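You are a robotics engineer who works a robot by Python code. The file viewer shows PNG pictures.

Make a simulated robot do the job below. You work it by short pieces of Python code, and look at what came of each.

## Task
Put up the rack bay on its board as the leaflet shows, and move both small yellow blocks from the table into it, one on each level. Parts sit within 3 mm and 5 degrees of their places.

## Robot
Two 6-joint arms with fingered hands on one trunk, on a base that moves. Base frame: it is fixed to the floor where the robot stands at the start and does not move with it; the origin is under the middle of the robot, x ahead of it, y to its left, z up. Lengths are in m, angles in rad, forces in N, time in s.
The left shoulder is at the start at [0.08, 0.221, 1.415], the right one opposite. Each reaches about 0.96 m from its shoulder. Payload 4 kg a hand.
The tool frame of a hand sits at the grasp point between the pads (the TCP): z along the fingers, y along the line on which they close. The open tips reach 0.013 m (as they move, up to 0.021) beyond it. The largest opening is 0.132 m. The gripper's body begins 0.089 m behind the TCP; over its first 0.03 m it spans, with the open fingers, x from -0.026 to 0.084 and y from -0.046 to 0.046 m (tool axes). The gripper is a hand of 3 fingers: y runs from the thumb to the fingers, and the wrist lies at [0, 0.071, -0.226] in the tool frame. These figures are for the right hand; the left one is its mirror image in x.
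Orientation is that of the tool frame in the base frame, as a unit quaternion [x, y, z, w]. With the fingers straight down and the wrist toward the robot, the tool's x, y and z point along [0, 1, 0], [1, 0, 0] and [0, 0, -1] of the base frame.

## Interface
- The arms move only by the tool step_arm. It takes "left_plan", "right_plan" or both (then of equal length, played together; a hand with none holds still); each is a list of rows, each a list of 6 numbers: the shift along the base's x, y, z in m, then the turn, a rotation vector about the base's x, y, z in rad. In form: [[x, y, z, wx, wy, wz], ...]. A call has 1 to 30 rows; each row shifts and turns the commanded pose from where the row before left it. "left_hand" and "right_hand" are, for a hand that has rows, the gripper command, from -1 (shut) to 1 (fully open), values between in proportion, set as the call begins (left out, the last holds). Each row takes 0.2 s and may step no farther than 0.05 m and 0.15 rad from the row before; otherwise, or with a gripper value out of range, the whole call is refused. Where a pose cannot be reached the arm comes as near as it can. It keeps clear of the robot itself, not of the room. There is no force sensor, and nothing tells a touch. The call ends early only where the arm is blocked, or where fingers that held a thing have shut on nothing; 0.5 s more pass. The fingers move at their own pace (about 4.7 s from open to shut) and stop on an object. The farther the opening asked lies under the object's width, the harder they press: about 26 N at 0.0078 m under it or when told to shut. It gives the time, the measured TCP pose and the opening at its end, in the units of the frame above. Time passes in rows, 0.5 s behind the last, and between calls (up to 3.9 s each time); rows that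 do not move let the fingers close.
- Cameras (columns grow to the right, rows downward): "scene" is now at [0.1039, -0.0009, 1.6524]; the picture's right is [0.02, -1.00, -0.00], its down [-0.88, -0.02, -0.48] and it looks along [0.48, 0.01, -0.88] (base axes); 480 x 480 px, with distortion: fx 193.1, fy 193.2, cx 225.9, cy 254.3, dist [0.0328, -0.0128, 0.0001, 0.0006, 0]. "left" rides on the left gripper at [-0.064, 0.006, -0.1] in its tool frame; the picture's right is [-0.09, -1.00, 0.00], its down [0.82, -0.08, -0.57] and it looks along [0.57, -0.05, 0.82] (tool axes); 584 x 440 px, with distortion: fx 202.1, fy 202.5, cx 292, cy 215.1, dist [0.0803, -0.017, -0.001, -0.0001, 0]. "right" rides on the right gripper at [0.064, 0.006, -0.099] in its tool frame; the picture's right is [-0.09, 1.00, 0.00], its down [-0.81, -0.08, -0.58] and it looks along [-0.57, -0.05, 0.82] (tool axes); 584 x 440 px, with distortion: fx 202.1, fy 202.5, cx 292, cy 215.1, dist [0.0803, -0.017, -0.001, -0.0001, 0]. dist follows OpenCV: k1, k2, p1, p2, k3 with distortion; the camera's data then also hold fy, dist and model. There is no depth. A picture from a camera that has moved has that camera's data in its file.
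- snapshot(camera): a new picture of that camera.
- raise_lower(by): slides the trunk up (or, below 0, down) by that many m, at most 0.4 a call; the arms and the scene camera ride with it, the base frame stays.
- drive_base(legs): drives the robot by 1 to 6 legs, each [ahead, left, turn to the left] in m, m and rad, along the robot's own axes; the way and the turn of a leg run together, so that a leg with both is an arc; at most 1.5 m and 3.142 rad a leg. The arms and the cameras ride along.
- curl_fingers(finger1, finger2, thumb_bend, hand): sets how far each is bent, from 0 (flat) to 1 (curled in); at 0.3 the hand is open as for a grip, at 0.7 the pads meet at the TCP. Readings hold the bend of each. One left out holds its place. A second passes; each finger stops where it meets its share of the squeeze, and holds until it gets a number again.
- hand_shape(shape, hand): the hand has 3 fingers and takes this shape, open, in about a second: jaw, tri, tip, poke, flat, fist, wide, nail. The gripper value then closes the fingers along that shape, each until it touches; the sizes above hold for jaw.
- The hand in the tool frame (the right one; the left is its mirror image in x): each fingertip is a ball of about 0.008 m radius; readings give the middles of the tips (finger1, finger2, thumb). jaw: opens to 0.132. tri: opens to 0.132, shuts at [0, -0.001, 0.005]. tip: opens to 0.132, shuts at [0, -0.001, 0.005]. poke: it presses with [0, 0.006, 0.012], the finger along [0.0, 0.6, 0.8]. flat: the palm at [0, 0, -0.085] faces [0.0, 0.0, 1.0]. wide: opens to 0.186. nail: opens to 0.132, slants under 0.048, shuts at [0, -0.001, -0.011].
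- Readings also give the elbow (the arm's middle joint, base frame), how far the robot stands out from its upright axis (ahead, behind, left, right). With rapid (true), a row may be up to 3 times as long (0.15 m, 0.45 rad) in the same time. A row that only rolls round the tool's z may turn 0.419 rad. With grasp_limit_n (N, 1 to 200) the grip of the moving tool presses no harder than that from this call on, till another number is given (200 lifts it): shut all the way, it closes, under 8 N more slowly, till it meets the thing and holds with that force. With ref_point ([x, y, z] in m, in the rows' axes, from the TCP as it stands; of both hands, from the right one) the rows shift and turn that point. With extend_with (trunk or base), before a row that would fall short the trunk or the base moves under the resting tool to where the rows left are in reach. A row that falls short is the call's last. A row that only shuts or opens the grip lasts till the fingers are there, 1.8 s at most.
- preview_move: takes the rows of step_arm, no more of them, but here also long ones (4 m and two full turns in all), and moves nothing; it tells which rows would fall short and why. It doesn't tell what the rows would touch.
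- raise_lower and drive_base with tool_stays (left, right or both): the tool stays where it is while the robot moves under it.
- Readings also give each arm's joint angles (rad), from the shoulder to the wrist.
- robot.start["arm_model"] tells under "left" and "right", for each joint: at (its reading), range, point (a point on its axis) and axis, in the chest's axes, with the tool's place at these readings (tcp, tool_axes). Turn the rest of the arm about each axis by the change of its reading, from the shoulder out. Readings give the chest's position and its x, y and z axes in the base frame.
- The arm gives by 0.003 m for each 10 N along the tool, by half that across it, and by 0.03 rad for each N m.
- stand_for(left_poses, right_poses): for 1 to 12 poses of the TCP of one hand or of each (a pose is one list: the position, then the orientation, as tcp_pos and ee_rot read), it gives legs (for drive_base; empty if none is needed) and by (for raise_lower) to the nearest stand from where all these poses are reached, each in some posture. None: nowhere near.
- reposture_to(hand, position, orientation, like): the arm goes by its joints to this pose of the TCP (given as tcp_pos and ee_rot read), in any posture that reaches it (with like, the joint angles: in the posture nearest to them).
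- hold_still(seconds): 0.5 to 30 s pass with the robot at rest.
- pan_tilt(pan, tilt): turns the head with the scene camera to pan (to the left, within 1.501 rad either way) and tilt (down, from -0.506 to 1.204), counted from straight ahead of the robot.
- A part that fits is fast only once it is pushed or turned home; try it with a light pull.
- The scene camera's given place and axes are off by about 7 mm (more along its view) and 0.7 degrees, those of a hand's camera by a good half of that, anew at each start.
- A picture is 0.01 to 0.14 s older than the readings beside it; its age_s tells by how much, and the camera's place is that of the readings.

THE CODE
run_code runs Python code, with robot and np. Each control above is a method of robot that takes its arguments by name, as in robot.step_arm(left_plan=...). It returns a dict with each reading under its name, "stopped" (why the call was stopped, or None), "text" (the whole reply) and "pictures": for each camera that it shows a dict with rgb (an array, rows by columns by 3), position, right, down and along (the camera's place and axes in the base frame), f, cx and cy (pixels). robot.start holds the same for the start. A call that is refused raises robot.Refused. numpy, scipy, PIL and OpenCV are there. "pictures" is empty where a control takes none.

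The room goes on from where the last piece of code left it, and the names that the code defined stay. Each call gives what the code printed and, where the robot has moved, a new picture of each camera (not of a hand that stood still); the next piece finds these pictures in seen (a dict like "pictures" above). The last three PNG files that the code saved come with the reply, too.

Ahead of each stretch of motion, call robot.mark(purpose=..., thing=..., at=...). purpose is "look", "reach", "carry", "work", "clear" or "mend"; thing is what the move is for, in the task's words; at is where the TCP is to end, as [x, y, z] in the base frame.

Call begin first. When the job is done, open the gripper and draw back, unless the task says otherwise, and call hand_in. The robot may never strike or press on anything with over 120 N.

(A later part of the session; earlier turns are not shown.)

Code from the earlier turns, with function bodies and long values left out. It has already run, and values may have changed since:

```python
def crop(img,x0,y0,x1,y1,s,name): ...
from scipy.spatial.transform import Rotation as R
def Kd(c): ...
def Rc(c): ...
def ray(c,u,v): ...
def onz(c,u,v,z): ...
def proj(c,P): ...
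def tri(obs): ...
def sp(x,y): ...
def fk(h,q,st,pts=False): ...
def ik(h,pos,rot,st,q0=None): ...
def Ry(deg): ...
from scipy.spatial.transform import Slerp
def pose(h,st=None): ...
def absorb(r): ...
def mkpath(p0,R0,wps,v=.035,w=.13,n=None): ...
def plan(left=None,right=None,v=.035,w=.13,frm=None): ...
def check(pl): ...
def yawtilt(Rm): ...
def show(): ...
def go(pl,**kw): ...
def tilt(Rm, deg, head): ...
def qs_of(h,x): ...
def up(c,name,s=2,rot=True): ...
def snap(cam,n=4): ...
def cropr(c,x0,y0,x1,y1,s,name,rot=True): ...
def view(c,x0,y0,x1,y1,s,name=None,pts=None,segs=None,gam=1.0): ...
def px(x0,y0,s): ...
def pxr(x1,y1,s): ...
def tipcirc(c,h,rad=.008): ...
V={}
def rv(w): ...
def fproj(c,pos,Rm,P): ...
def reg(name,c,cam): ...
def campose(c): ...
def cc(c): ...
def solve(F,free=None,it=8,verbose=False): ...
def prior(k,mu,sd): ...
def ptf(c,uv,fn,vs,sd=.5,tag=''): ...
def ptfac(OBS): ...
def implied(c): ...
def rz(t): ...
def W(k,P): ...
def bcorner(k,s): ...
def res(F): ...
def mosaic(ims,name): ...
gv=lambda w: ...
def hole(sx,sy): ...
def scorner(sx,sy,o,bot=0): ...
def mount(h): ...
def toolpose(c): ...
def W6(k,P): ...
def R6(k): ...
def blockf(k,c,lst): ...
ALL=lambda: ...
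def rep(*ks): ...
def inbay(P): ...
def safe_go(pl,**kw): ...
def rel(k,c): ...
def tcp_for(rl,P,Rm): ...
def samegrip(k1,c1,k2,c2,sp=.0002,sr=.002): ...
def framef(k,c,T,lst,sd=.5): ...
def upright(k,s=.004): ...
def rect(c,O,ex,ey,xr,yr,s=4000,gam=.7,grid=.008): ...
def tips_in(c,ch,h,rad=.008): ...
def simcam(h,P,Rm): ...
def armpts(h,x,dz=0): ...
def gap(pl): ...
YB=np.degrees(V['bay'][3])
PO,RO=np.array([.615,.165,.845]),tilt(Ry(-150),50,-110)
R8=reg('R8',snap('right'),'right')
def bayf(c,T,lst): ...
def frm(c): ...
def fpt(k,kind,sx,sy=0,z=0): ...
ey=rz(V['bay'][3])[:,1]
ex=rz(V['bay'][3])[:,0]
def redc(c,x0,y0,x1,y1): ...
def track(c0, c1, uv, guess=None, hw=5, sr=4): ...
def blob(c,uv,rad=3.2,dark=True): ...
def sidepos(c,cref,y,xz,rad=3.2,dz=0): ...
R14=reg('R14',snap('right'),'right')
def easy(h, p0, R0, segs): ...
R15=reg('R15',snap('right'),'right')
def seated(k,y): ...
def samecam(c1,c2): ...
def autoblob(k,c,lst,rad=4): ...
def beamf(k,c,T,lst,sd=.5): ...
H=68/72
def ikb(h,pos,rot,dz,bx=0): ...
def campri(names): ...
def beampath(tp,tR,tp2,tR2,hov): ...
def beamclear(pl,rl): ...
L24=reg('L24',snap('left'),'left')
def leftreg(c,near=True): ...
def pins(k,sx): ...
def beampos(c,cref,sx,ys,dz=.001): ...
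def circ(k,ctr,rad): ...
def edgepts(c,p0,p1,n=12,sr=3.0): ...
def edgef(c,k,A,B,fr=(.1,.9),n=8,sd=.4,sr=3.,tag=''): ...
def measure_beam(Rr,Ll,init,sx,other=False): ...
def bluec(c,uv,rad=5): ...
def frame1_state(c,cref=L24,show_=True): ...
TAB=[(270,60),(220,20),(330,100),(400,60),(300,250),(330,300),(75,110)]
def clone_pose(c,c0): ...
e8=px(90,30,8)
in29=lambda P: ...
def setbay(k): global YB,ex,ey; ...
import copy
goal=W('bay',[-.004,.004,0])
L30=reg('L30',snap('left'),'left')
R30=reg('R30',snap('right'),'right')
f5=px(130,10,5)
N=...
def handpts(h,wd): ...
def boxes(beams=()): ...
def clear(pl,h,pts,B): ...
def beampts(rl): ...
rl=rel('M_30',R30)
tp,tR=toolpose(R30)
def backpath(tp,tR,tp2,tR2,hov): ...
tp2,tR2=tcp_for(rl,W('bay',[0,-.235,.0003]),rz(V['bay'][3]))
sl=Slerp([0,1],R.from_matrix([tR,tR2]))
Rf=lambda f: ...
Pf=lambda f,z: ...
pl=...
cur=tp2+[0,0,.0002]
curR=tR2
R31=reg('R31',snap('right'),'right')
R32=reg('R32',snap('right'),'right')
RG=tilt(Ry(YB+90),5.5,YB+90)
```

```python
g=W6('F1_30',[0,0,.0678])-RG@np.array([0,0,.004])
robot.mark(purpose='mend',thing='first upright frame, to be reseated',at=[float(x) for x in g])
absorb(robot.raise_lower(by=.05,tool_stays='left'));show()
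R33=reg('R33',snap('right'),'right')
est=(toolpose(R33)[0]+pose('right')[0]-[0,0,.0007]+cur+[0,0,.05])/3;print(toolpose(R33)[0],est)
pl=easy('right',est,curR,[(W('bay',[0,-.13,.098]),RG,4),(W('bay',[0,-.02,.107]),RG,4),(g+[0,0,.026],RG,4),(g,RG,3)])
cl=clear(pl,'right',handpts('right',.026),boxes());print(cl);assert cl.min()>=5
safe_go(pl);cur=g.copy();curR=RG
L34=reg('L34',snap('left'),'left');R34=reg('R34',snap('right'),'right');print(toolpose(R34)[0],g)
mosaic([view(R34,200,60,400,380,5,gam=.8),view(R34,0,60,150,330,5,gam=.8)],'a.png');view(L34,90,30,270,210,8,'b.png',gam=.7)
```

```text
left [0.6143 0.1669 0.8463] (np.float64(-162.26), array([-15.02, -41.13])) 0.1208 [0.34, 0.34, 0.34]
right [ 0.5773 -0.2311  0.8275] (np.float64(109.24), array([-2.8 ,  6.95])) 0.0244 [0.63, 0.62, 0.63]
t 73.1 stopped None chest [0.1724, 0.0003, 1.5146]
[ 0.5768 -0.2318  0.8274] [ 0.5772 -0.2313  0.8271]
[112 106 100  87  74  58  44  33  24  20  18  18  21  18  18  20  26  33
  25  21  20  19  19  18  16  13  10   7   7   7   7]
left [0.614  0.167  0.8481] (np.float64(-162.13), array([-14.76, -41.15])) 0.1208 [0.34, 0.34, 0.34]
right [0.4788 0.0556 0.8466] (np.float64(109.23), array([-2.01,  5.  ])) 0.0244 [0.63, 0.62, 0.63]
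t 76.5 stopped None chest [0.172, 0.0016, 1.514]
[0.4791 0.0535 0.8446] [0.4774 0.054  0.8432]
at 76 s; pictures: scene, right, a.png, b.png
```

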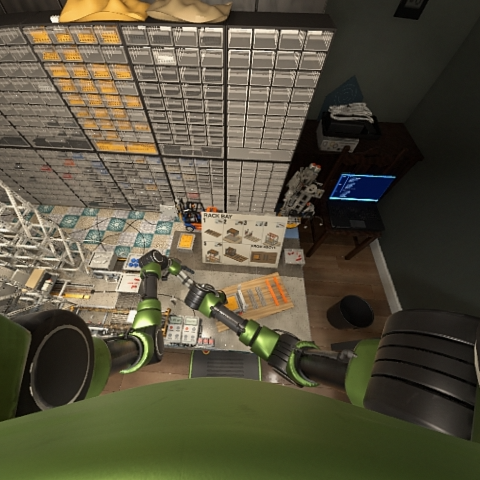

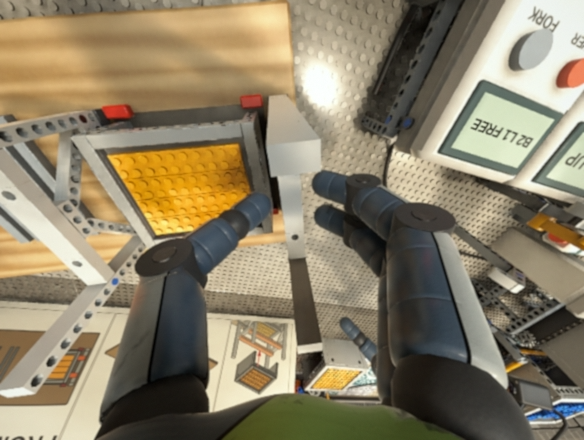

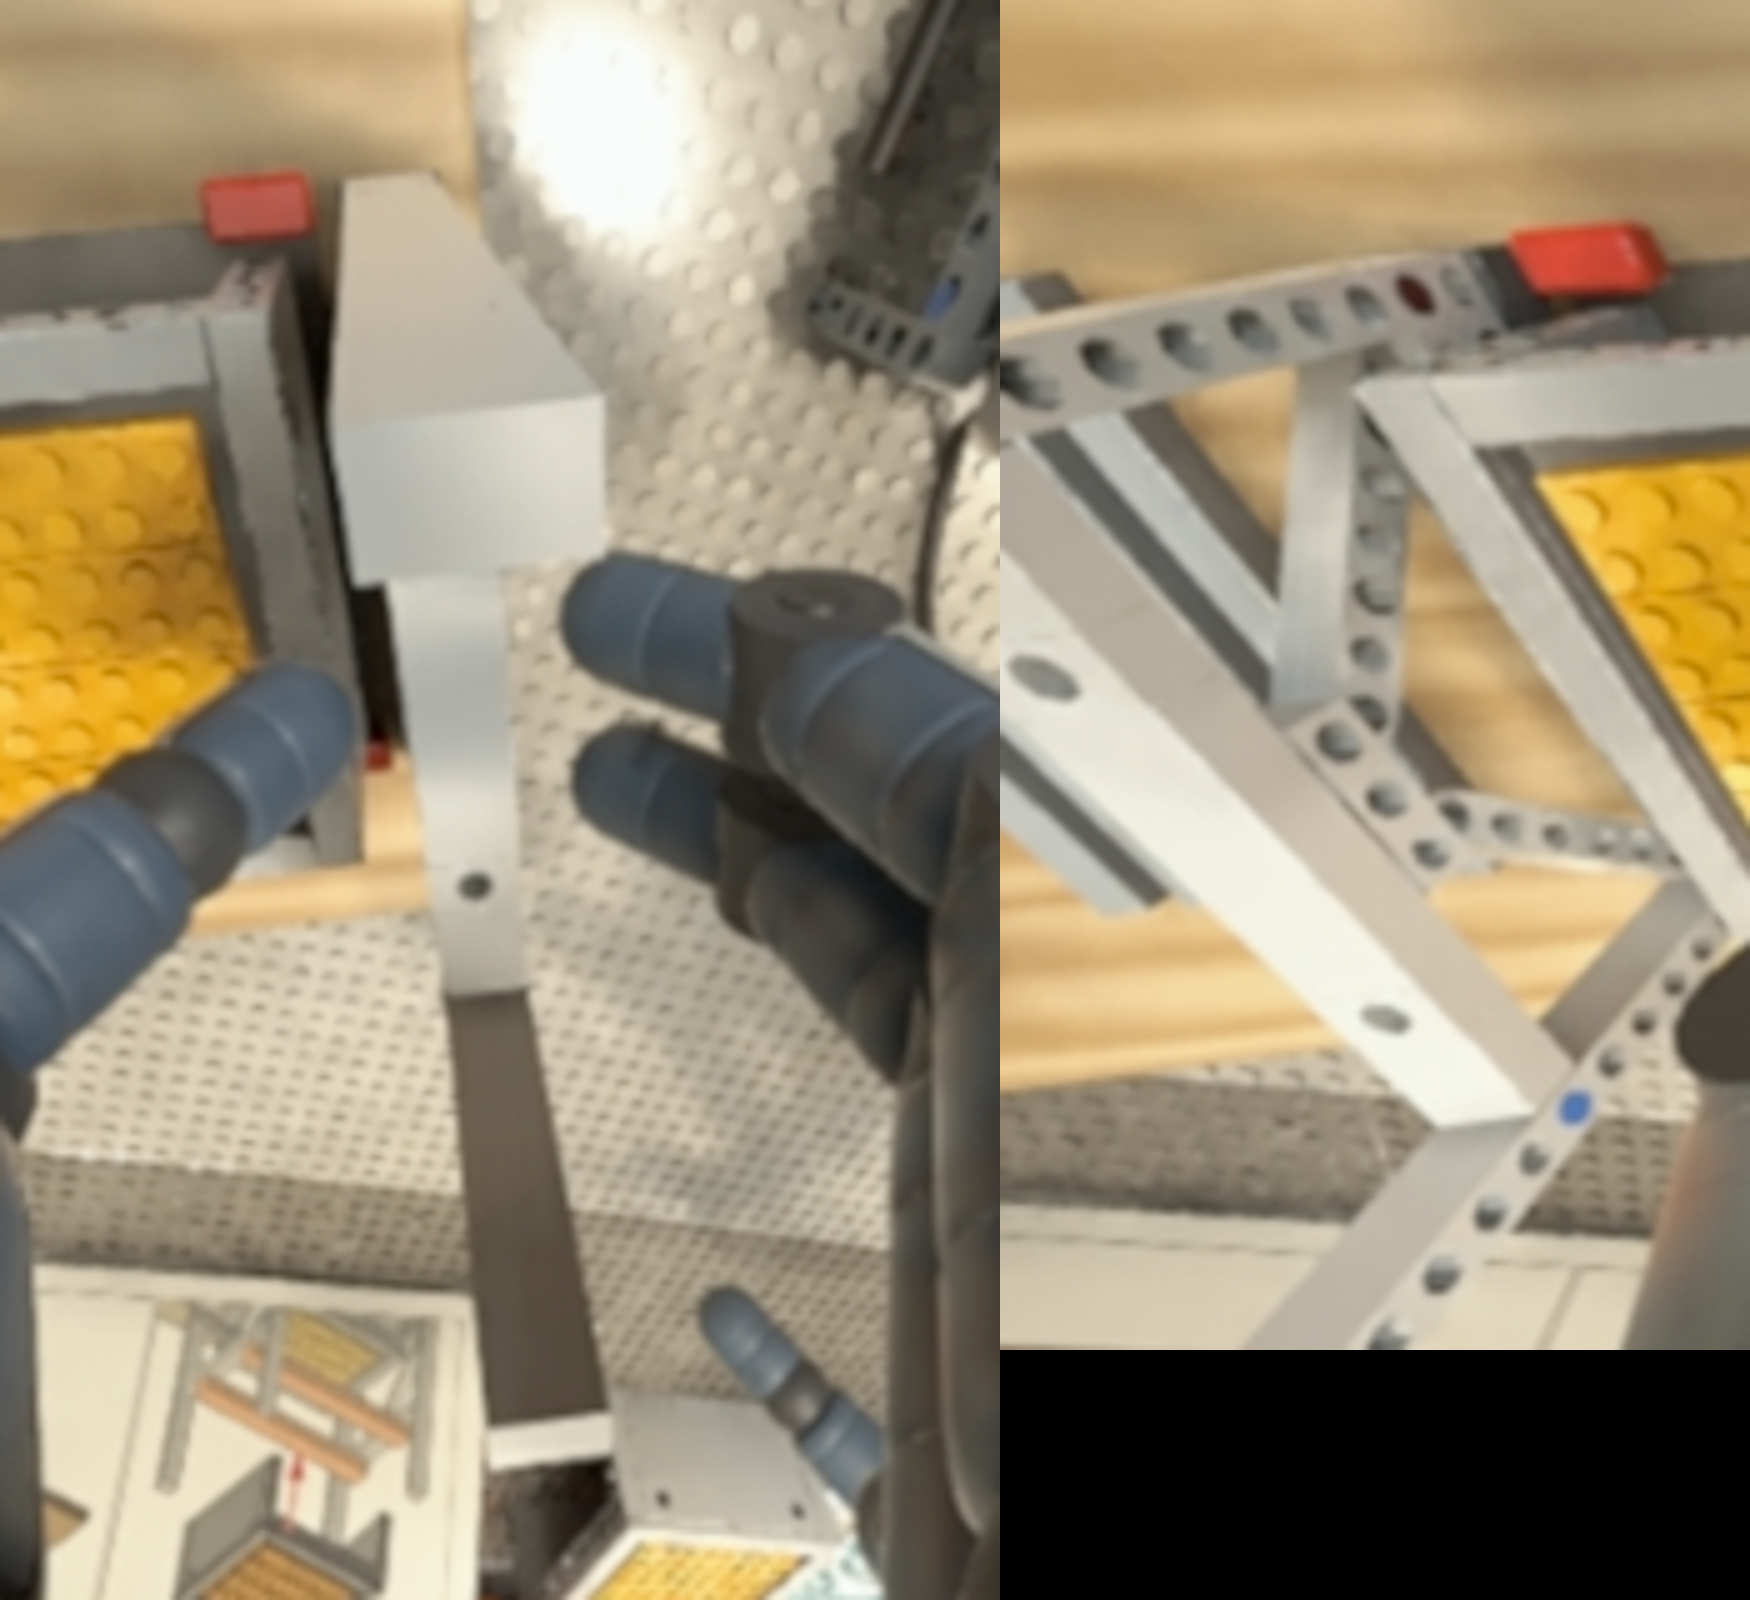

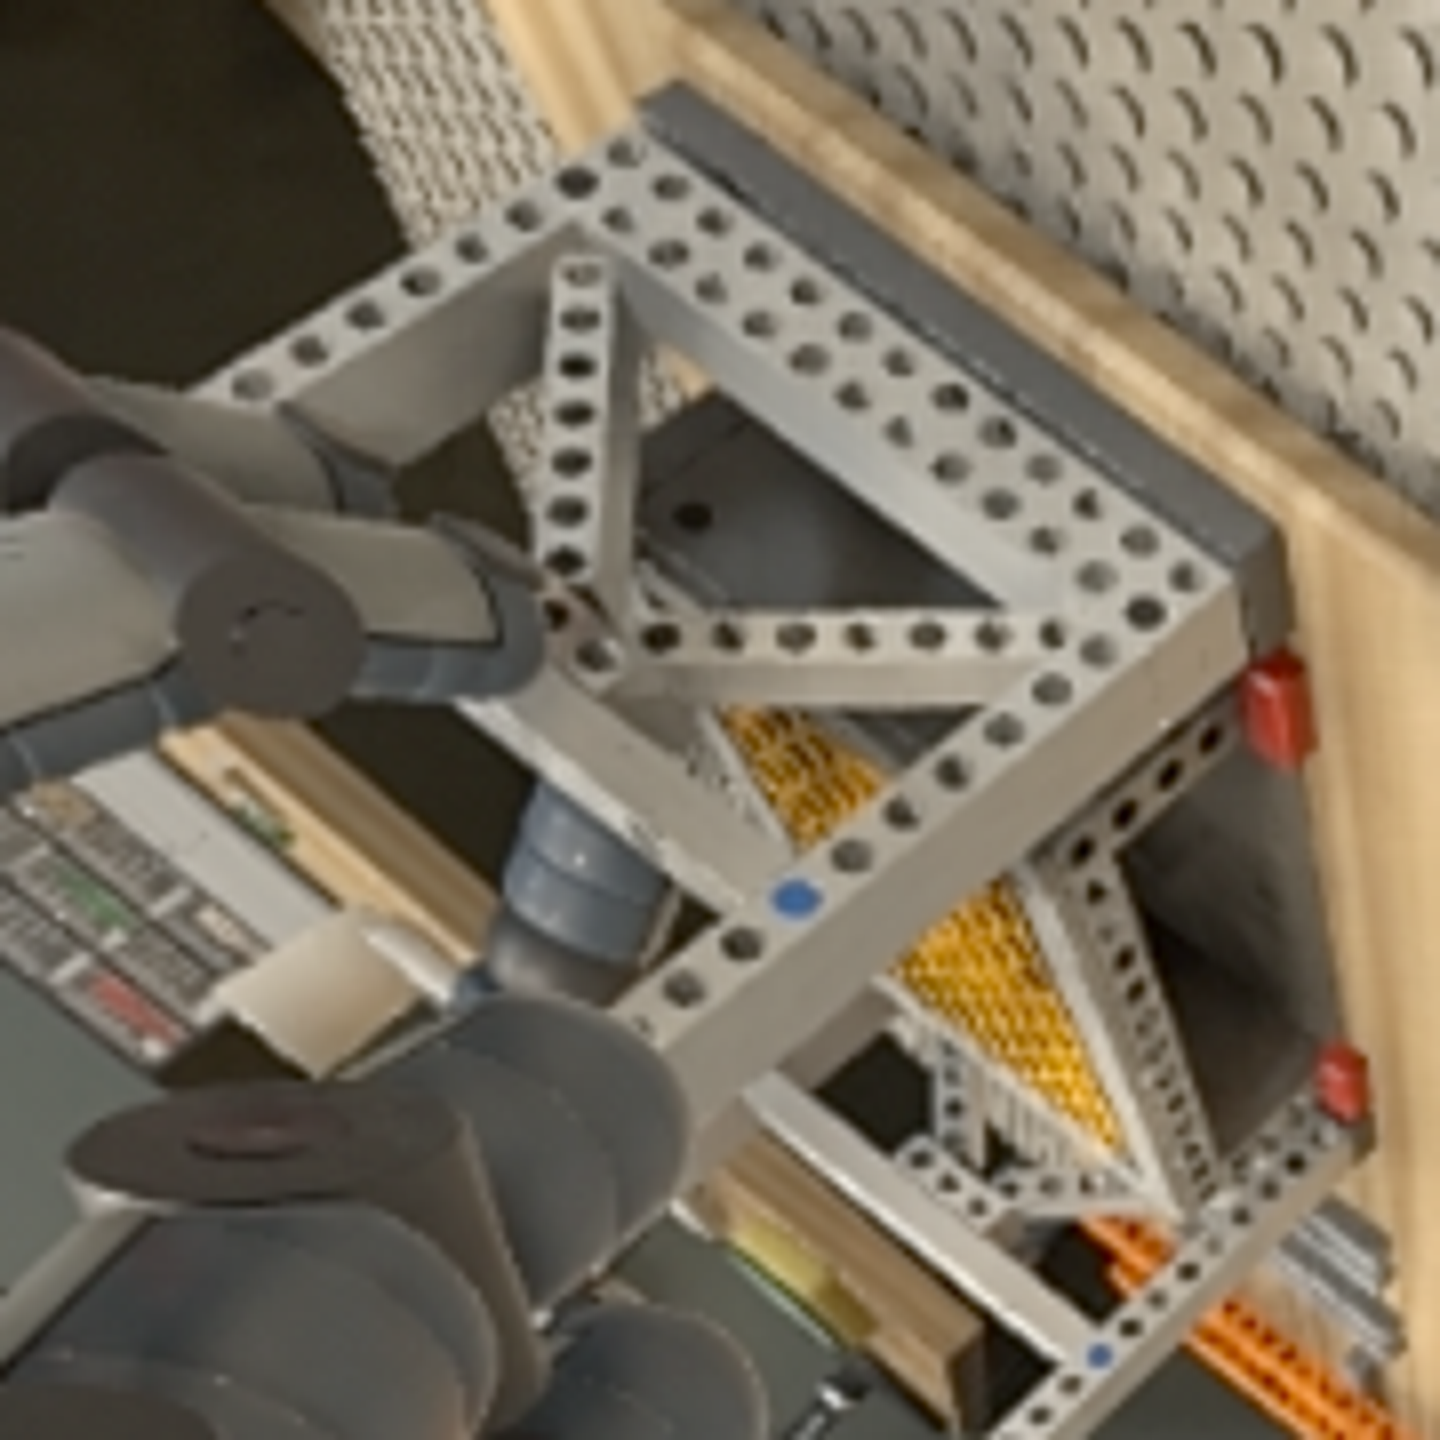

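```python
import inspect
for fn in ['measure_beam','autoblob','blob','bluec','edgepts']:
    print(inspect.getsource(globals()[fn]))
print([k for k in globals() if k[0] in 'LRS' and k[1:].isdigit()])
view(L34,0,0,584,440,2,'a.png');view(R34,0,0,584,440,2,'b.png')
```

```text
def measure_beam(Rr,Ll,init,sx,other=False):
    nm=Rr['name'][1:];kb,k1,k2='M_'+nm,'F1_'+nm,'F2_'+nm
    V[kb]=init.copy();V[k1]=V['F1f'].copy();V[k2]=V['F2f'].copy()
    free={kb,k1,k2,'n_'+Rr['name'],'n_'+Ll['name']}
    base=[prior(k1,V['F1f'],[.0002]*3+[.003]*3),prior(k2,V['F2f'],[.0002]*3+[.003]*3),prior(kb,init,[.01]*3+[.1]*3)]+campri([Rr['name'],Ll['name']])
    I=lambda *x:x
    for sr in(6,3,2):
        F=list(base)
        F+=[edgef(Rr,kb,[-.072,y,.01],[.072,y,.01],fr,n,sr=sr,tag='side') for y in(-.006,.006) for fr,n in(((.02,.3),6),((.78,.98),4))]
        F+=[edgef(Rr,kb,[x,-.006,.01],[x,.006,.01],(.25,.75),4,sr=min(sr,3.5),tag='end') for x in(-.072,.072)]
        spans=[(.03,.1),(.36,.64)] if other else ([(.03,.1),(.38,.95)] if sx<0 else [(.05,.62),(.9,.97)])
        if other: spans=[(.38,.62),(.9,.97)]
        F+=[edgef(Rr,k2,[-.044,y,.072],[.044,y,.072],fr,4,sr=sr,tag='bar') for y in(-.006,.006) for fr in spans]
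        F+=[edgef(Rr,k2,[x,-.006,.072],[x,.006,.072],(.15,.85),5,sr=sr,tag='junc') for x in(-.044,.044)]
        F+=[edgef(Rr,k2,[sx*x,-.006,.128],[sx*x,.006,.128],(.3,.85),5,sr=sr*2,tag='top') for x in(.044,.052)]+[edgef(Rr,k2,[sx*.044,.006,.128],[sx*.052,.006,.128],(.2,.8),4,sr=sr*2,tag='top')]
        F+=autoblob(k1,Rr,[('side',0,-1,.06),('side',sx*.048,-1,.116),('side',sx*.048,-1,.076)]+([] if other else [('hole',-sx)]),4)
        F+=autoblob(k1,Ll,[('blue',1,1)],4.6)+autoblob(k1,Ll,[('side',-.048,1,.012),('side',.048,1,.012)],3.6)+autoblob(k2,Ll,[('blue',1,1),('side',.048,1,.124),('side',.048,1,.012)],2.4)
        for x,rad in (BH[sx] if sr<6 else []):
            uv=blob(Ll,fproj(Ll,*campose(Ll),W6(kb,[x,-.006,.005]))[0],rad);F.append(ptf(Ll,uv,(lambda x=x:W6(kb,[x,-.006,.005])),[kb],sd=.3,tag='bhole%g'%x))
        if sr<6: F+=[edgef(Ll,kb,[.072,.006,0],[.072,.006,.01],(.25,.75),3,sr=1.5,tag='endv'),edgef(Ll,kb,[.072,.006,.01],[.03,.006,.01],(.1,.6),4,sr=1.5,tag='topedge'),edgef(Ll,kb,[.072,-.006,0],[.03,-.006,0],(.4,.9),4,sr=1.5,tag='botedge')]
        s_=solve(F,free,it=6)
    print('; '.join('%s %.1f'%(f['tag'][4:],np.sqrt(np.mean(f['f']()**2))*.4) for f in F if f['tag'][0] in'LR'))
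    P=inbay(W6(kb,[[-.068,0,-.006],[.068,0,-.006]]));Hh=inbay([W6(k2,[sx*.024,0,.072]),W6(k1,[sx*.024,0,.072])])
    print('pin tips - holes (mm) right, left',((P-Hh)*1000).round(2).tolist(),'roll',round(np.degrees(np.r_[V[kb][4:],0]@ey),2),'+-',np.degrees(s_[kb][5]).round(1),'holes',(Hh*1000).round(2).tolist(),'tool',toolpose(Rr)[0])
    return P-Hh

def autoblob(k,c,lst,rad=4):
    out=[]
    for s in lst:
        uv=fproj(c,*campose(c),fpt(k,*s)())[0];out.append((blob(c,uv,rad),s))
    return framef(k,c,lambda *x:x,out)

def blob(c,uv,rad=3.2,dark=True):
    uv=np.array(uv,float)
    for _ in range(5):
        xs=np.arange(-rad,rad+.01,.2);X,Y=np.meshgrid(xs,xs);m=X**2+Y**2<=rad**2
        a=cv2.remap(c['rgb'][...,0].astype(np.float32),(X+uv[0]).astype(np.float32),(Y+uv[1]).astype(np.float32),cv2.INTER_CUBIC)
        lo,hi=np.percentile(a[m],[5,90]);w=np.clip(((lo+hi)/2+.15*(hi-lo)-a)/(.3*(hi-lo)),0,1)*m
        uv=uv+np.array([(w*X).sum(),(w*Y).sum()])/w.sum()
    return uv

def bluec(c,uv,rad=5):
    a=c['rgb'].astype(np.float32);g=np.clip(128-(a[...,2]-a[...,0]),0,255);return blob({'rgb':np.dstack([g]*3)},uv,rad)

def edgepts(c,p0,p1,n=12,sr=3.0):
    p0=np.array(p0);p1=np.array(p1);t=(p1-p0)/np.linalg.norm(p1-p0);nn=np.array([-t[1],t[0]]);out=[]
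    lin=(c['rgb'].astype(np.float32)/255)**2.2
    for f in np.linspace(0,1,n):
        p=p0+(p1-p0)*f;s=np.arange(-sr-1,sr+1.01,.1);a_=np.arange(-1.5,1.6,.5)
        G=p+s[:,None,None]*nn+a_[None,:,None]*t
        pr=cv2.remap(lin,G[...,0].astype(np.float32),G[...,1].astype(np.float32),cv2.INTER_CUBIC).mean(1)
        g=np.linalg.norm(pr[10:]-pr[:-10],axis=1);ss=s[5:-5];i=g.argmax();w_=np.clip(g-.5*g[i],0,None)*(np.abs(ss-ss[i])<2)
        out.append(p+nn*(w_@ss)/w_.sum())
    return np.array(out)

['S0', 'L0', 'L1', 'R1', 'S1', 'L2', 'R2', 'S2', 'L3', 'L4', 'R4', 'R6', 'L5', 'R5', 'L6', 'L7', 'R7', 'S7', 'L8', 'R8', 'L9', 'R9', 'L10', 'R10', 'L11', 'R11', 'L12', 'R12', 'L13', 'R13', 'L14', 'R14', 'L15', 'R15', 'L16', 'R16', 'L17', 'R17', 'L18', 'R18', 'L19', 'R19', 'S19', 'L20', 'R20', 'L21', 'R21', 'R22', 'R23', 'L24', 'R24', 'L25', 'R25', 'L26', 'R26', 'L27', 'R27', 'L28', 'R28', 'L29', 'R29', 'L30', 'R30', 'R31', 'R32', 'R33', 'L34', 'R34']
at 76 s; pictures: a.png, b.png
```

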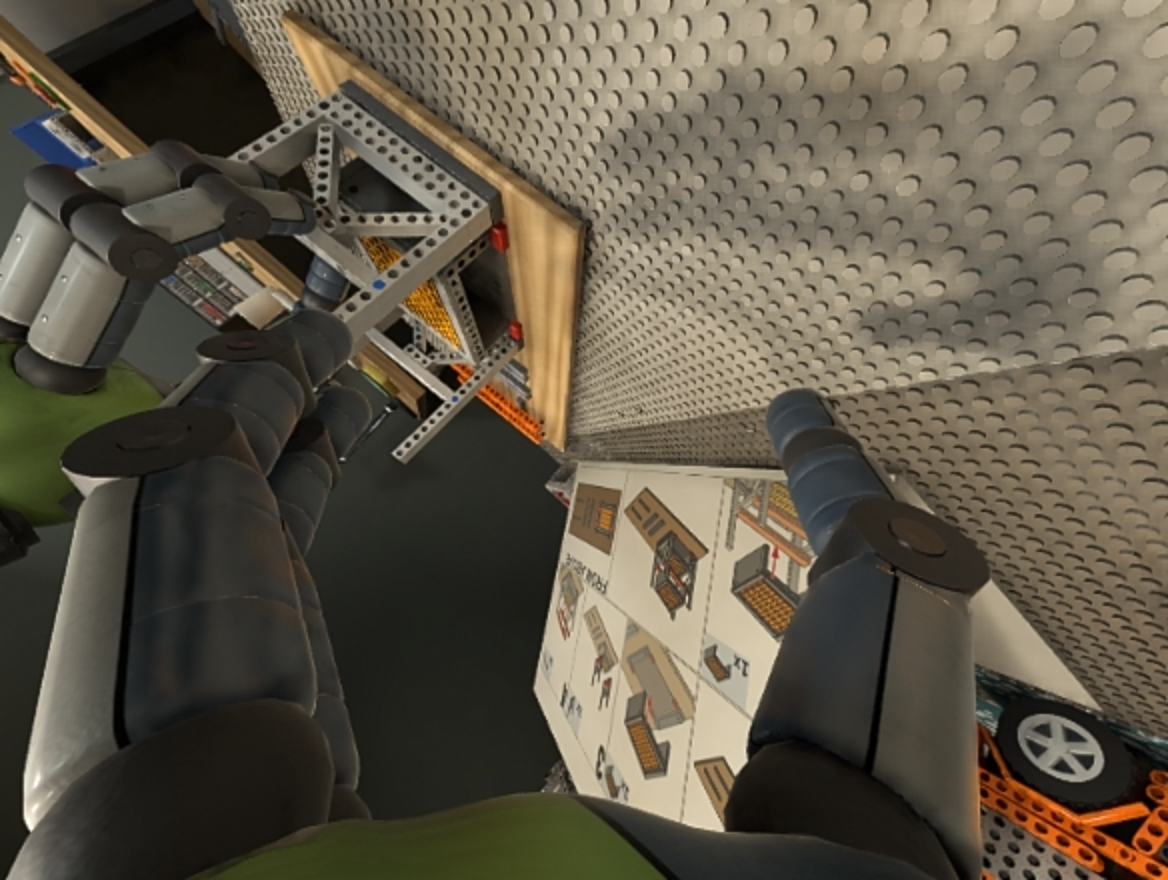

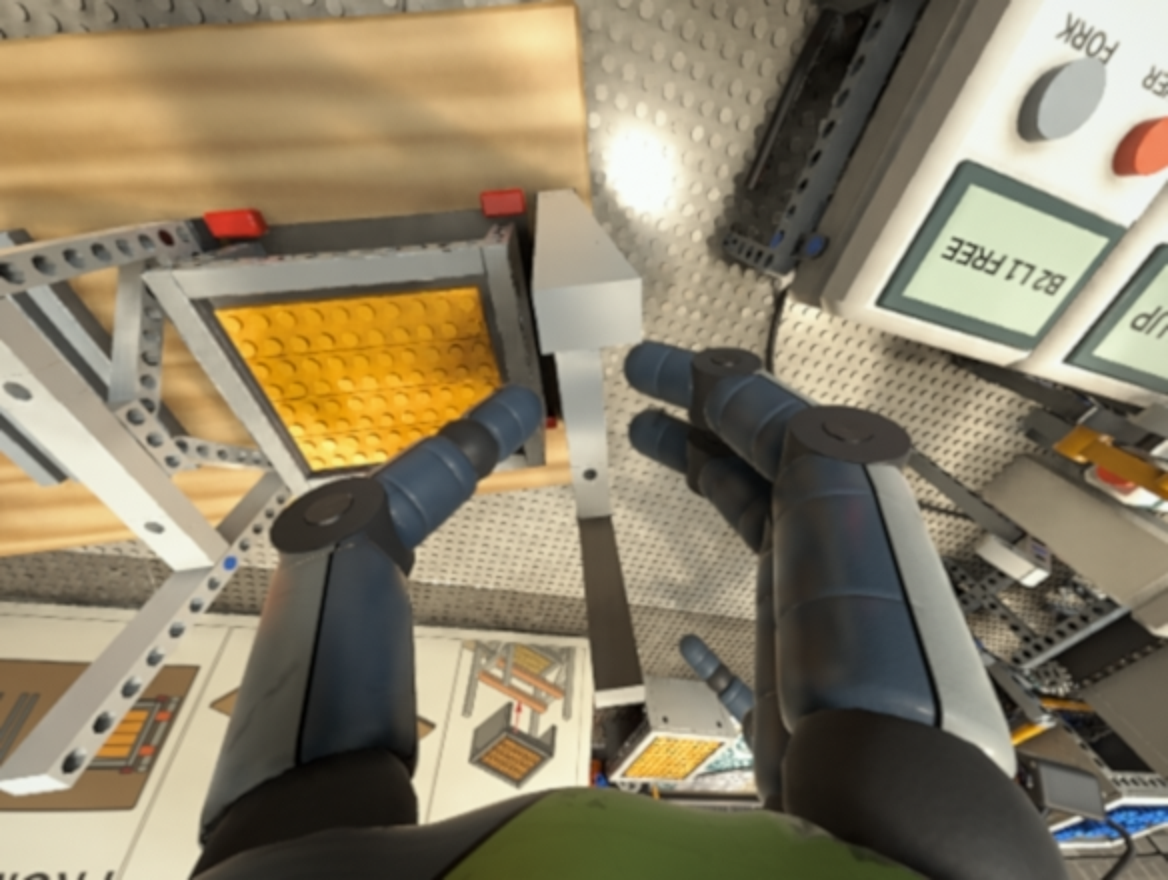

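```python
o_=px(200,60,5);o2=px(-200,60,5);e8=px(90,30,8)
V['F1_34']=V['F1f'].copy();V['F1_34'][2]+=.0014
V['F2_34']=V['F2f'].copy()
N=framef('F1_34',R34,o_,[((328,429),('top',-1,-1)),((603,394),('top',-1,1)),((353,587),('topin',-1,-1)),((605,555),('topin',-1,1)),((475,886),('hole',1)),((447,997),('junc',1,-1)),((528,989),('junc',1,1)),((489,1429),('topin',1,-1)),((609,1413),('topin',1,1)),((343,184),('bot',-1,-1)),((431,175),('bot',-1,1))])
N+=framef('F2_34',R34,o2,[((1045,678),('hole',-1)),((1386,1019),('hole',1)),((1575,1108),('blue',1,1)),((1415,295),('side',-.048,1,.012))])
N+=framef('F1_34',L34,e8,[((577,182),('side',-.048,1,.012)),((1146,612),('side',.048,1,.012)),((796,899),('blue',1,1))])+framef('F2_34',L34,e8,[((1100,1356),('blue',1,1))])
N+=[prior('F1_34',V['F1_34'],[.0004,.0004,.001,.005,.02,.02]),prior('F2_34',V['F2f'],[.0002]*3+[.002]*3)]
sd=solve(N+campri(['R34','L34']),{'F1_34','F2_34','n_R34','n_L34'})
rep('F1_34','F2_34','n_R34','n_L34')
for f in N[:-2]: print(f['tag'],(f['f']()*.5).round(1))
tp,tR=toolpose(R34);print(tp,yawtilt(tR),inbay(tp))
print('crossbar top centre in tool',tR.T@(W6('F1_34',[0,0,.072])-tp))
for k,c in(('F1',R8),('F2',R14),('F2',R15)):
    try:
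        a,b=toolpose(c);print(k,c['name'],b.T@(W6(k,[0,0,.072])-a))
    except Exception as e: print(e)
print([k for k in V if k.startswith('F')])
show()
```

```text
F1_34 [ 0.4774  0.0542  0.7713  0.3373 -0.0011  0.    ] +- [0.0003 0.0003 0.0004 0.0023 0.0029 0.0025] [19.33 -0.06  0.  ]
F2_34 [ 0.5223 -0.0741  0.7698  0.3342 -0.0009 -0.0022] +- [0.0002 0.0002 0.0002 0.0019 0.0019 0.0019] [19.15 -0.05 -0.13]
n_R34 [-0.0015  0.0002 -0.      0.0012  0.0003 -0.0011] +- [0.0005 0.0005 0.0004 0.0023 0.0023 0.002 ] [ 0.07  0.02 -0.06]
n_L34 [ 0.0007 -0.001   0.0003 -0.0012 -0.0006  0.0013] +- [0.0007 0.0009 0.0008 0.0025 0.0026 0.0024] [-0.07 -0.04  0.07]
R34 F1_34('top', -1, -1) [ 0.6 -0.6]
R34 F1_34('top', -1, 1) [-0.6  0.1]
R34 F1_34('topin', -1, -1) [ 0.7 -0.1]
R34 F1_34('topin', -1, 1) [-0.9  0.5]
R34 F1_34('hole', 1) [0.2 0.2]
R34 F1_34('junc', 1, -1) [-0.4  0.3]
R34 F1_34('junc', 1, 1) [ 0.3 -0.2]
R34 F1_34('topin', 1, -1) [-0.5  0.2]
R34 F1_34('topin', 1, 1) [ 0.8 -0. ]
R34 F1_34('bot', -1, -1) [ 0.5 -0.3]
R34 F1_34('bot', -1, 1) [-0.4 -0.3]
R34 F2_34('hole', -1) [-0.  -0.2]
R34 F2_34('hole', 1) [0. 0.]
R34 F2_34('blue', 1, 1) [-0.1 -0. ]
R34 F2_34('side', -0.048, 1, 0.012) [-0.   0.1]
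L34 F1_34('side', -0.048, 1, 0.012) [0.1 0.1]
L34 F1_34('side', 0.048, 1, 0.012) [-0.1  0.1]
L34 F1_34('blue', 1, 1) [ 0.1 -0.2]
L34 F2_34('blue', 1, 1) [-0.1  0.1]
[0.4776 0.0537 0.8446] (np.float64(109.36), array([-2.12,  4.99])) [-0.      0.0674  0.0746]
crossbar top centre in tool [-0.0001  0.0005  0.0014]
F1 R8 [0.0014 0.0005 0.0294]
F2 R14 [-0.0019 -0.2413 -0.0145]
F2 R15 [ 0.0007  0.0013 -0.0006]
['F1', 'F2', 'F1_10', 'F1_11', 'F1f', 'F2_16', 'F2_17', 'F2f', 'F2_25', 'F1_25', 'F1_24', 'F2_24', 'F1_26', 'F2_26', 'F1_27', 'F2_27', 'F1_28', 'F1_29', 'F2_29', 'F1_30', 'F2_30', 'F1_34', 'F2_34']
left [0.614  0.167  0.8481] (np.float64(-162.13), array([-14.76, -41.15])) 0.1208 [0.34, 0.34, 0.34]
right [0.4788 0.0556 0.8466] (np.float64(109.23), array([-2.01,  5.  ])) 0.0244 [0.63, 0.62, 0.63]
t 76.5 stopped None chest [0.172, 0.0016, 1.514]
at 76 s; pictures: none, as the robot has not moved
```

```python
robot.mark(purpose='mend',thing='left upright frame',at=[0.4776,0.054,0.842])
absorb(robot.step_arm(right_plan=[[0,0,-.0015,0,0,0],[0]*6,[0]*6,[0]*6],right_hand=-1));cur=cur+[0,0,-.0015];show()
L35=reg('L35',snap('left'),'left');R35=reg('R35',snap('right'),'right')
def fstate(c,cref=L34,stat=[(249,120),(174,44),(258,166)]):
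    sh=np.median([track(cref,c,u)[0]-u for u in stat],0);out=[]
    for x,z,kind,y,rad in[(-.048,.012,0,.074,3.6),(.048,.012,0,.074,3.6),(.048,.068,1,.074,5),(.048,.012,0,-.062,2.4),(.048,.068,1,-.062,4),(.048,.124,0,-.062,2.4)]:
        g=fproj(cref,*campose(cref),W('bay',[x,y,z+.0006]))[0]+sh
        uv=(bluec if kind else blob)(c,g,rad)-sh;o,dd=ray(cc(cref),*uv);o=inbay(o);dd=dd@rz(V['bay'][3]);P=o+dd*(y-o[1])/dd[1]
        out.append((np.array([P[0]-x,P[2]-z])*1000).round(1).tolist())
    print(c['name'],'cam shift',sh.round(2),'F1 foot near/far',out[:2],'bar far',out[2],'| F2 foot, bar, top',out[3:]);return out
fstate(L34);fstate(L35)
mosaic([view(L35,90,30,290,240,4),view(R35,200,60,400,270,4)],'a.png')
```

```text
left [0.614  0.167  0.8481] (np.float64(-162.13), array([-14.76, -41.15])) 0.1208 [0.34, 0.34, 0.34]
right [0.4783 0.0549 0.8425] (np.float64(109.35), array([-2.01,  5.  ])) 0.0101 [0.68, 0.68, 0.67]
t 77.8 stopped None chest [0.1721, 0.0016, 1.514]
L34 cam shift [0. 0.] F1 foot near/far [[-0.2, 1.4], [-0.2, 1.2]] bar far [-0.1, 1.6] | F2 foot, bar, top [[-0.6, -0.4], [-0.3, -0.2], [0.2, 0.2]]
L35 cam shift [0. 0.] F1 foot near/far [[-0.7, 2.0], [-0.5, 1.7]] bar far [-1.4, 1.8] | F2 foot, bar, top [[-0.6, -0.4], [-0.3, -0.1], [0.2, 0.1]]
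at 78 s; pictures: scene, right, a.png
```

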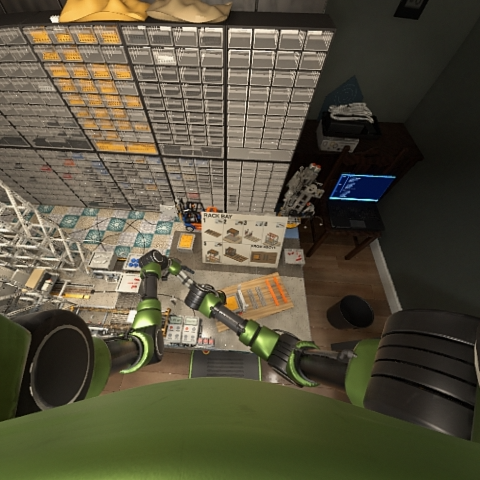

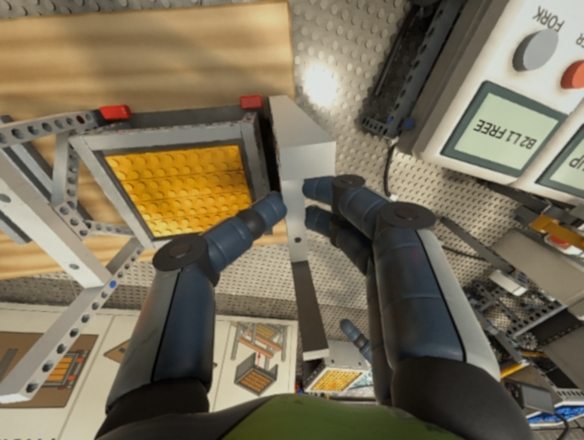

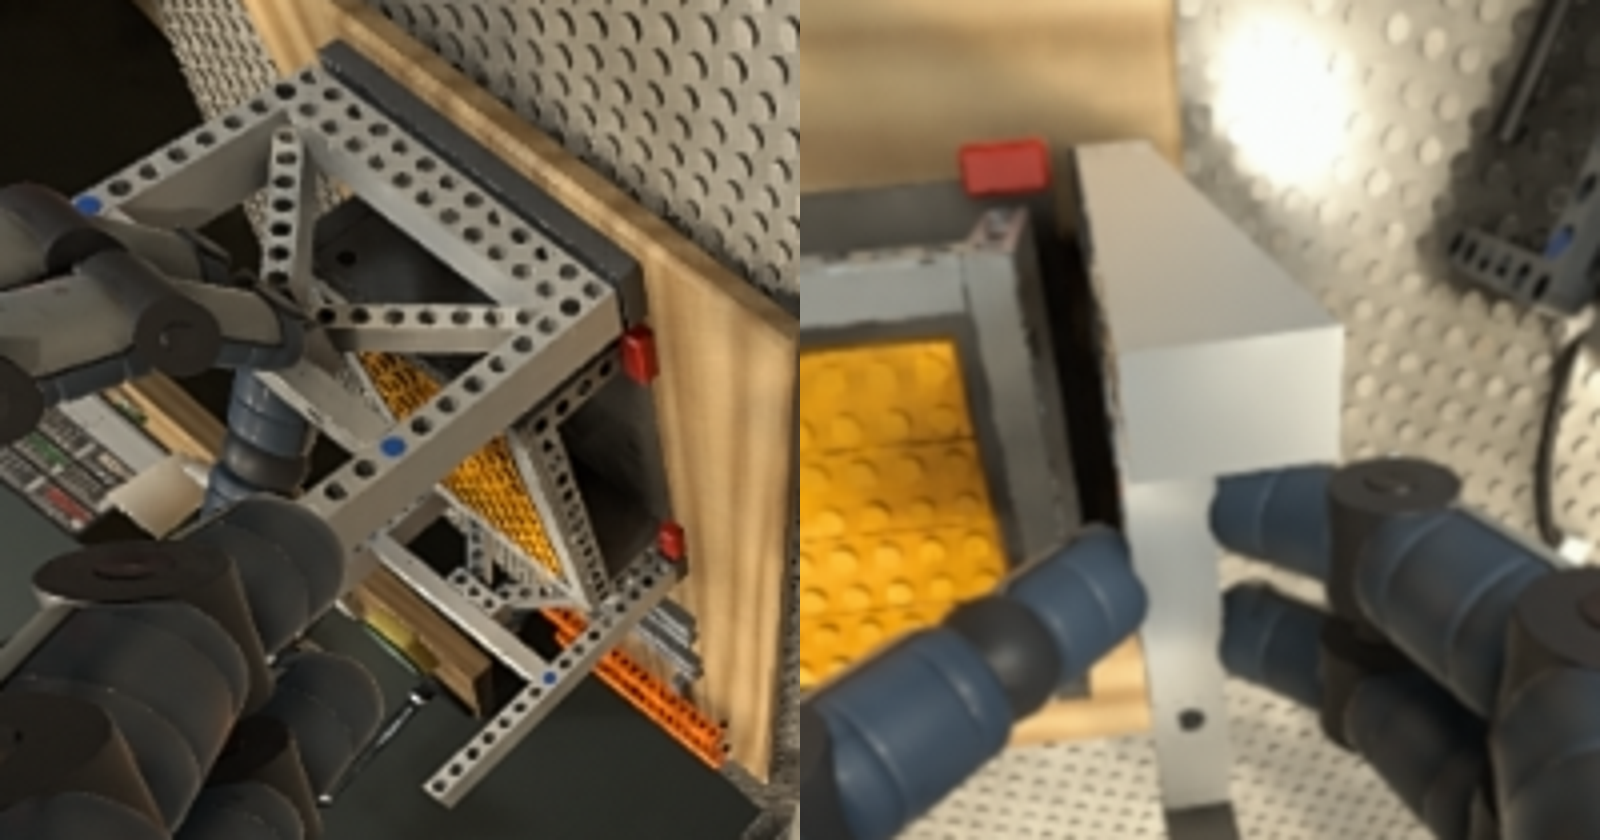

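```python
o4=px(0,60,4)  # mosaic offset 800 -> x0=200-200
V['F1_35']=V['F1_34'].copy();V['F2_35']=V['F2_34'].copy()
N=framef('F1_35',R35,o4,[((1119,352),('top',-1,-1)),((1343,324),('top',-1,1)),((1135,481),('topin',-1,-1)),((1190,718),('hole',1)),((1167,808),('junc',1,-1)),((1231,802),('junc',1,1)),((1076,148),('bot',-1,-1)),((1147,140),('bot',-1,1))])
for uv,s in [((1045,678),('hole',-1)),((1386,1019),('hole',1)),((1575,1108),('blue',1,1)),((1415,295),('side',-.048,1,.012))]:
    u,m=track(R34,R35,o2(*uv),sr=8);print(s,u-o2(*uv),m);N+=framef('F2_34',R35,lambda*x:x,[(u,s)])
print('red',track(R34,R35,(251,101))[0]-(251,101))
N+=autoblob('F1_35',L35,[('side',-.048,1,.012),('side',.048,1,.012)],3.6)+autoblob('F1_35',L35,[('blue',1,1)],4.6)
clone_pose(L35,L34)
N+=[prior('F1_35',V['F1_34'],[.0006,.0006,.001,.01,.05,.05])]
sd=solve(N+campri(['R35']),{'F1_35','n_R35'})
rep('F1_35','n_R35')
for f in N[:-1]: print(f['tag'],(f['f']()*.5).round(1))
tp,tR=toolpose(R35);print(tp,yawtilt(tR),inbay(tp))
print('crossbar top centre in tool',tR.T@(W6('F1_35',[0,0,.072])-tp),'in bay',inbay(W6('F1_35',[[0,0,0],[0,0,.072]])))
```

```text
('hole', -1) [-3.75  2.75] 0.9663748741149902
('hole', 1) [-3.     2.875] 0.9940742254257202
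('blue', 1, 1) [-2.25   2.625] 0.9849467277526855
('side', -0.048, 1, 0.012) [-2.625  0.75 ] 0.9961768984794617
red [2.25 0.25]
F1_35 [ 0.4772  0.0543  0.7719  0.3325 -0.0221 -0.0077] +- [0.0002 0.0003 0.0002 0.0027 0.0028 0.0025] [19.05 -1.27 -0.44]
n_R35 [-0.0011 -0.0013  0.0013  0.0019  0.0003  0.0004] +- [0.0004 0.0005 0.0003 0.0021 0.0021 0.002 ] [0.11 0.02 0.02]
R35 F1_35('top', -1, -1) [ 0.  -0.3]
R35 F1_35('top', -1, 1) [ 0.  -0.1]
R35 F1_35('topin', -1, -1) [-0.1  0.7]
R35 F1_35('hole', 1) [0.2 0.3]
R35 F1_35('junc', 1, -1) [-0.7  0.4]
R35 F1_35('junc', 1, 1) [ 0.4 -0.5]
R35 F1_35('bot', -1, -1) [ 0.3 -0.1]
R35 F1_35('bot', -1, 1) [-0.5  0.2]
R35 F2_34('hole', -1) [-0.5 -0.4]
R35 F2_34('hole', 1) [ 0.4 -0.1]
R35 F2_34('blue', 1, 1) [ 0.3 -0. ]
R35 F2_34('side', -0.048, 1, 0.012) [0.2 0.3]
L35 F1_35('side', -0.048, 1, 0.012) [ 0.2 -0.5]
L35 F1_35('side', 0.048, 1, 0.012) [0.2 0. ]
L35 F1_35('blue', 1, 1) [ 0.1 -0.3]
[0.4772 0.0538 0.8426] (np.float64(109.38), array([-2.08,  5.  ])) [-0.0003  0.0676  0.0727]
crossbar top centre in tool [-0.0002  0.0022 -0.0011] in bay [[-0.0002  0.068   0.002 ]
 [-0.0002  0.0697  0.0739]]
at 78 s; pictures: none, as the robot has not moved
```

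```python
d=-.0015*ey+.0002*ex
rows=[[d[0],d[1],-.0005,0,0,0],[0,0,-.001,0,0,0],[0,0,-.002,0,0,0],[0,0,-.0025,0,0,0],[0,0,-.002,0,0,0]]
absorb(robot.step_arm(right_plan=[list(map(float,r)) for r in rows]));cur=cur+np.sum(rows,0)[:3];show()
L36=reg('L36',snap('left'),'left');R36=reg('R36',snap('right'),'right')
fstate(L36)
mosaic([view(L36,90,30,290,240,4),view(R36,200,60,400,270,4)],'a.png')
```

```text
left [0.6143 0.1665 0.8485] (np.float64(-162.13), array([-14.76, -41.15])) 0.1208 [0.34, 0.34, 0.34]
right [0.4801 0.0534 0.8402] (np.float64(109.35), array([-2.01,  5.  ])) 0.0109 [0.68, 0.68, 0.67]
t 79.2 stopped None chest [0.1702, 0.0007, 1.5138]
L36 cam shift [ 0.12 -0.5 ] F1 foot near/far [[-0.4, -0.0], [-0.3, -0.2]] bar far [-0.0, 0.2] | F2 foot, bar, top [[-0.4, -0.2], [-0.1, 0.3], [0.2, 0.3]]
at 79 s; pictures: scene, right, a.png
```

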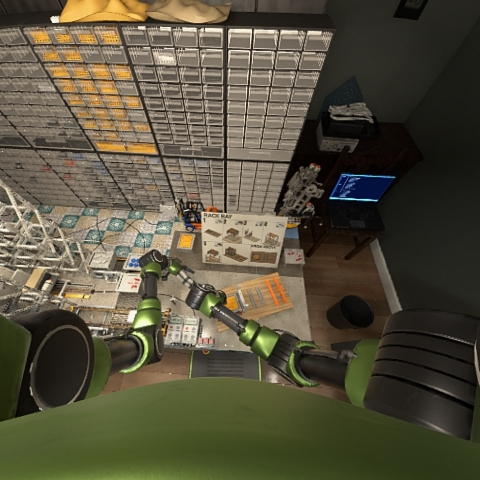

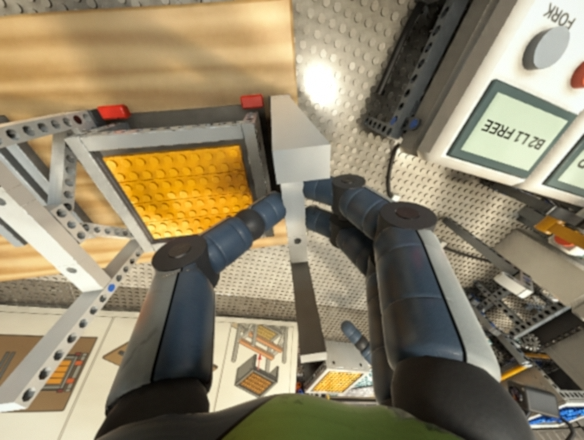

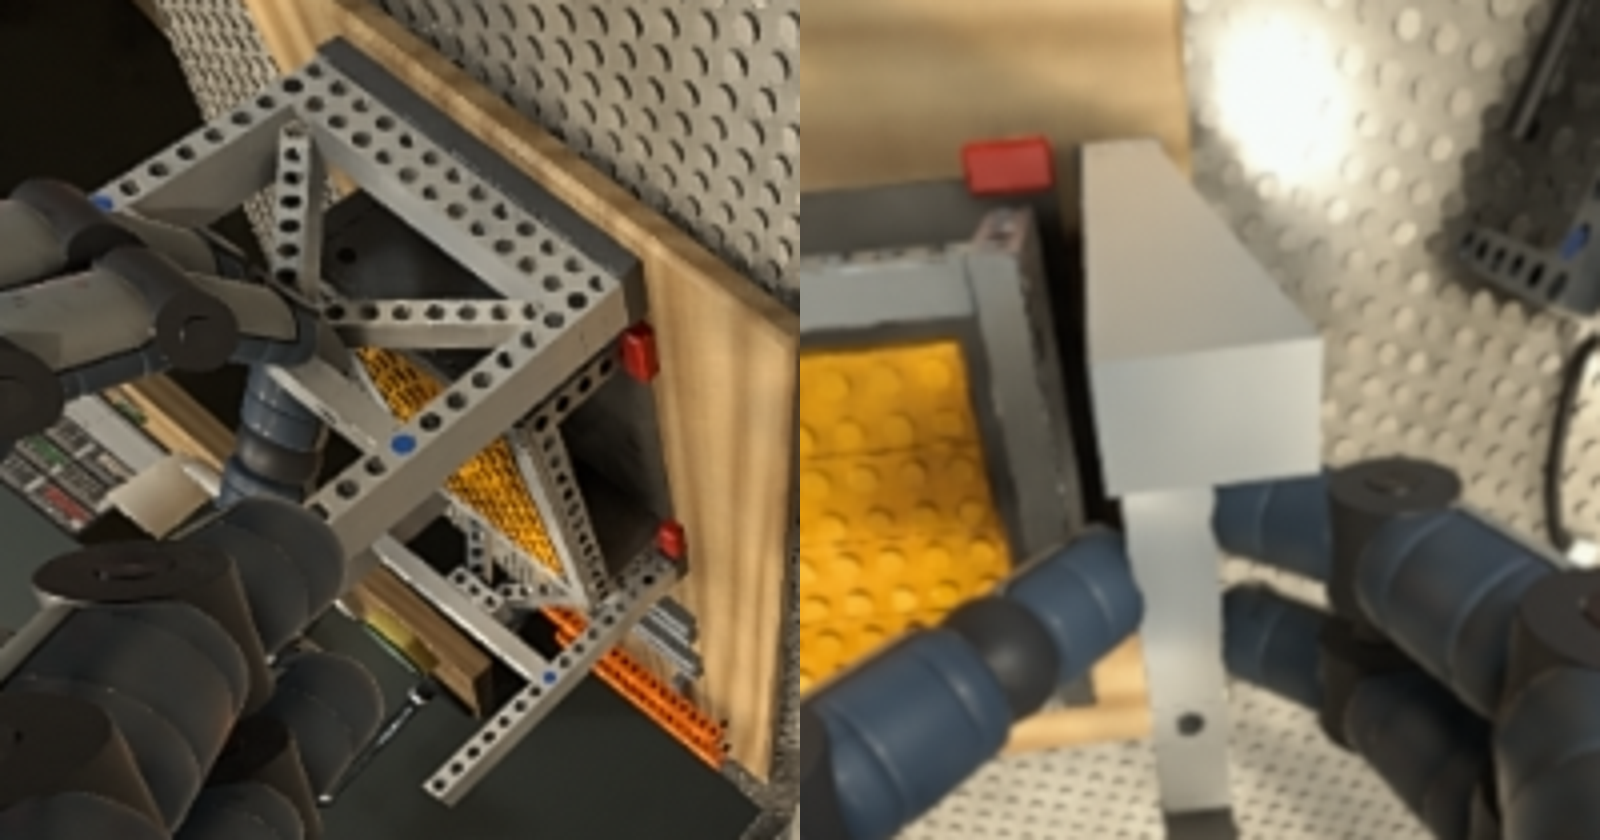

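```python
rows=[[0,0,.004,0,0,0],[0,0,.0035,0,0,0]]
absorb(robot.step_arm(right_plan=rows));cur=cur+np.sum(rows,0)[:3];show()
L37=reg('L37',snap('left'),'left');R37=reg('R37',snap('right'),'right')
fstate(L37)
mosaic([view(L37,90,30,290,240,4),view(R37,200,60,400,270,4)],'a.png');print(cur)
```

```text
left [0.615  0.1684 0.8478] (np.float64(-162.13), array([-14.76, -41.15])) 0.1208 [0.34, 0.34, 0.34]
right [0.4784 0.0545 0.8412] (np.float64(109.22), array([-2.23,  4.96])) 0.0109 [0.68, 0.68, 0.67]
t 79.9 stopped None chest [0.1734, 0.0018, 1.5146]
L37 cam shift [-0.5  -0.88] F1 foot near/far [[-0.4, 0.2], [-0.3, 0.0]] bar far [-0.2, 0.4] | F2 foot, bar, top [[-0.0, -0.0], [0.2, 0.3], [0.5, 0.1]]
[0.478  0.0526 0.8412]
at 80 s; pictures: scene, a.png
```

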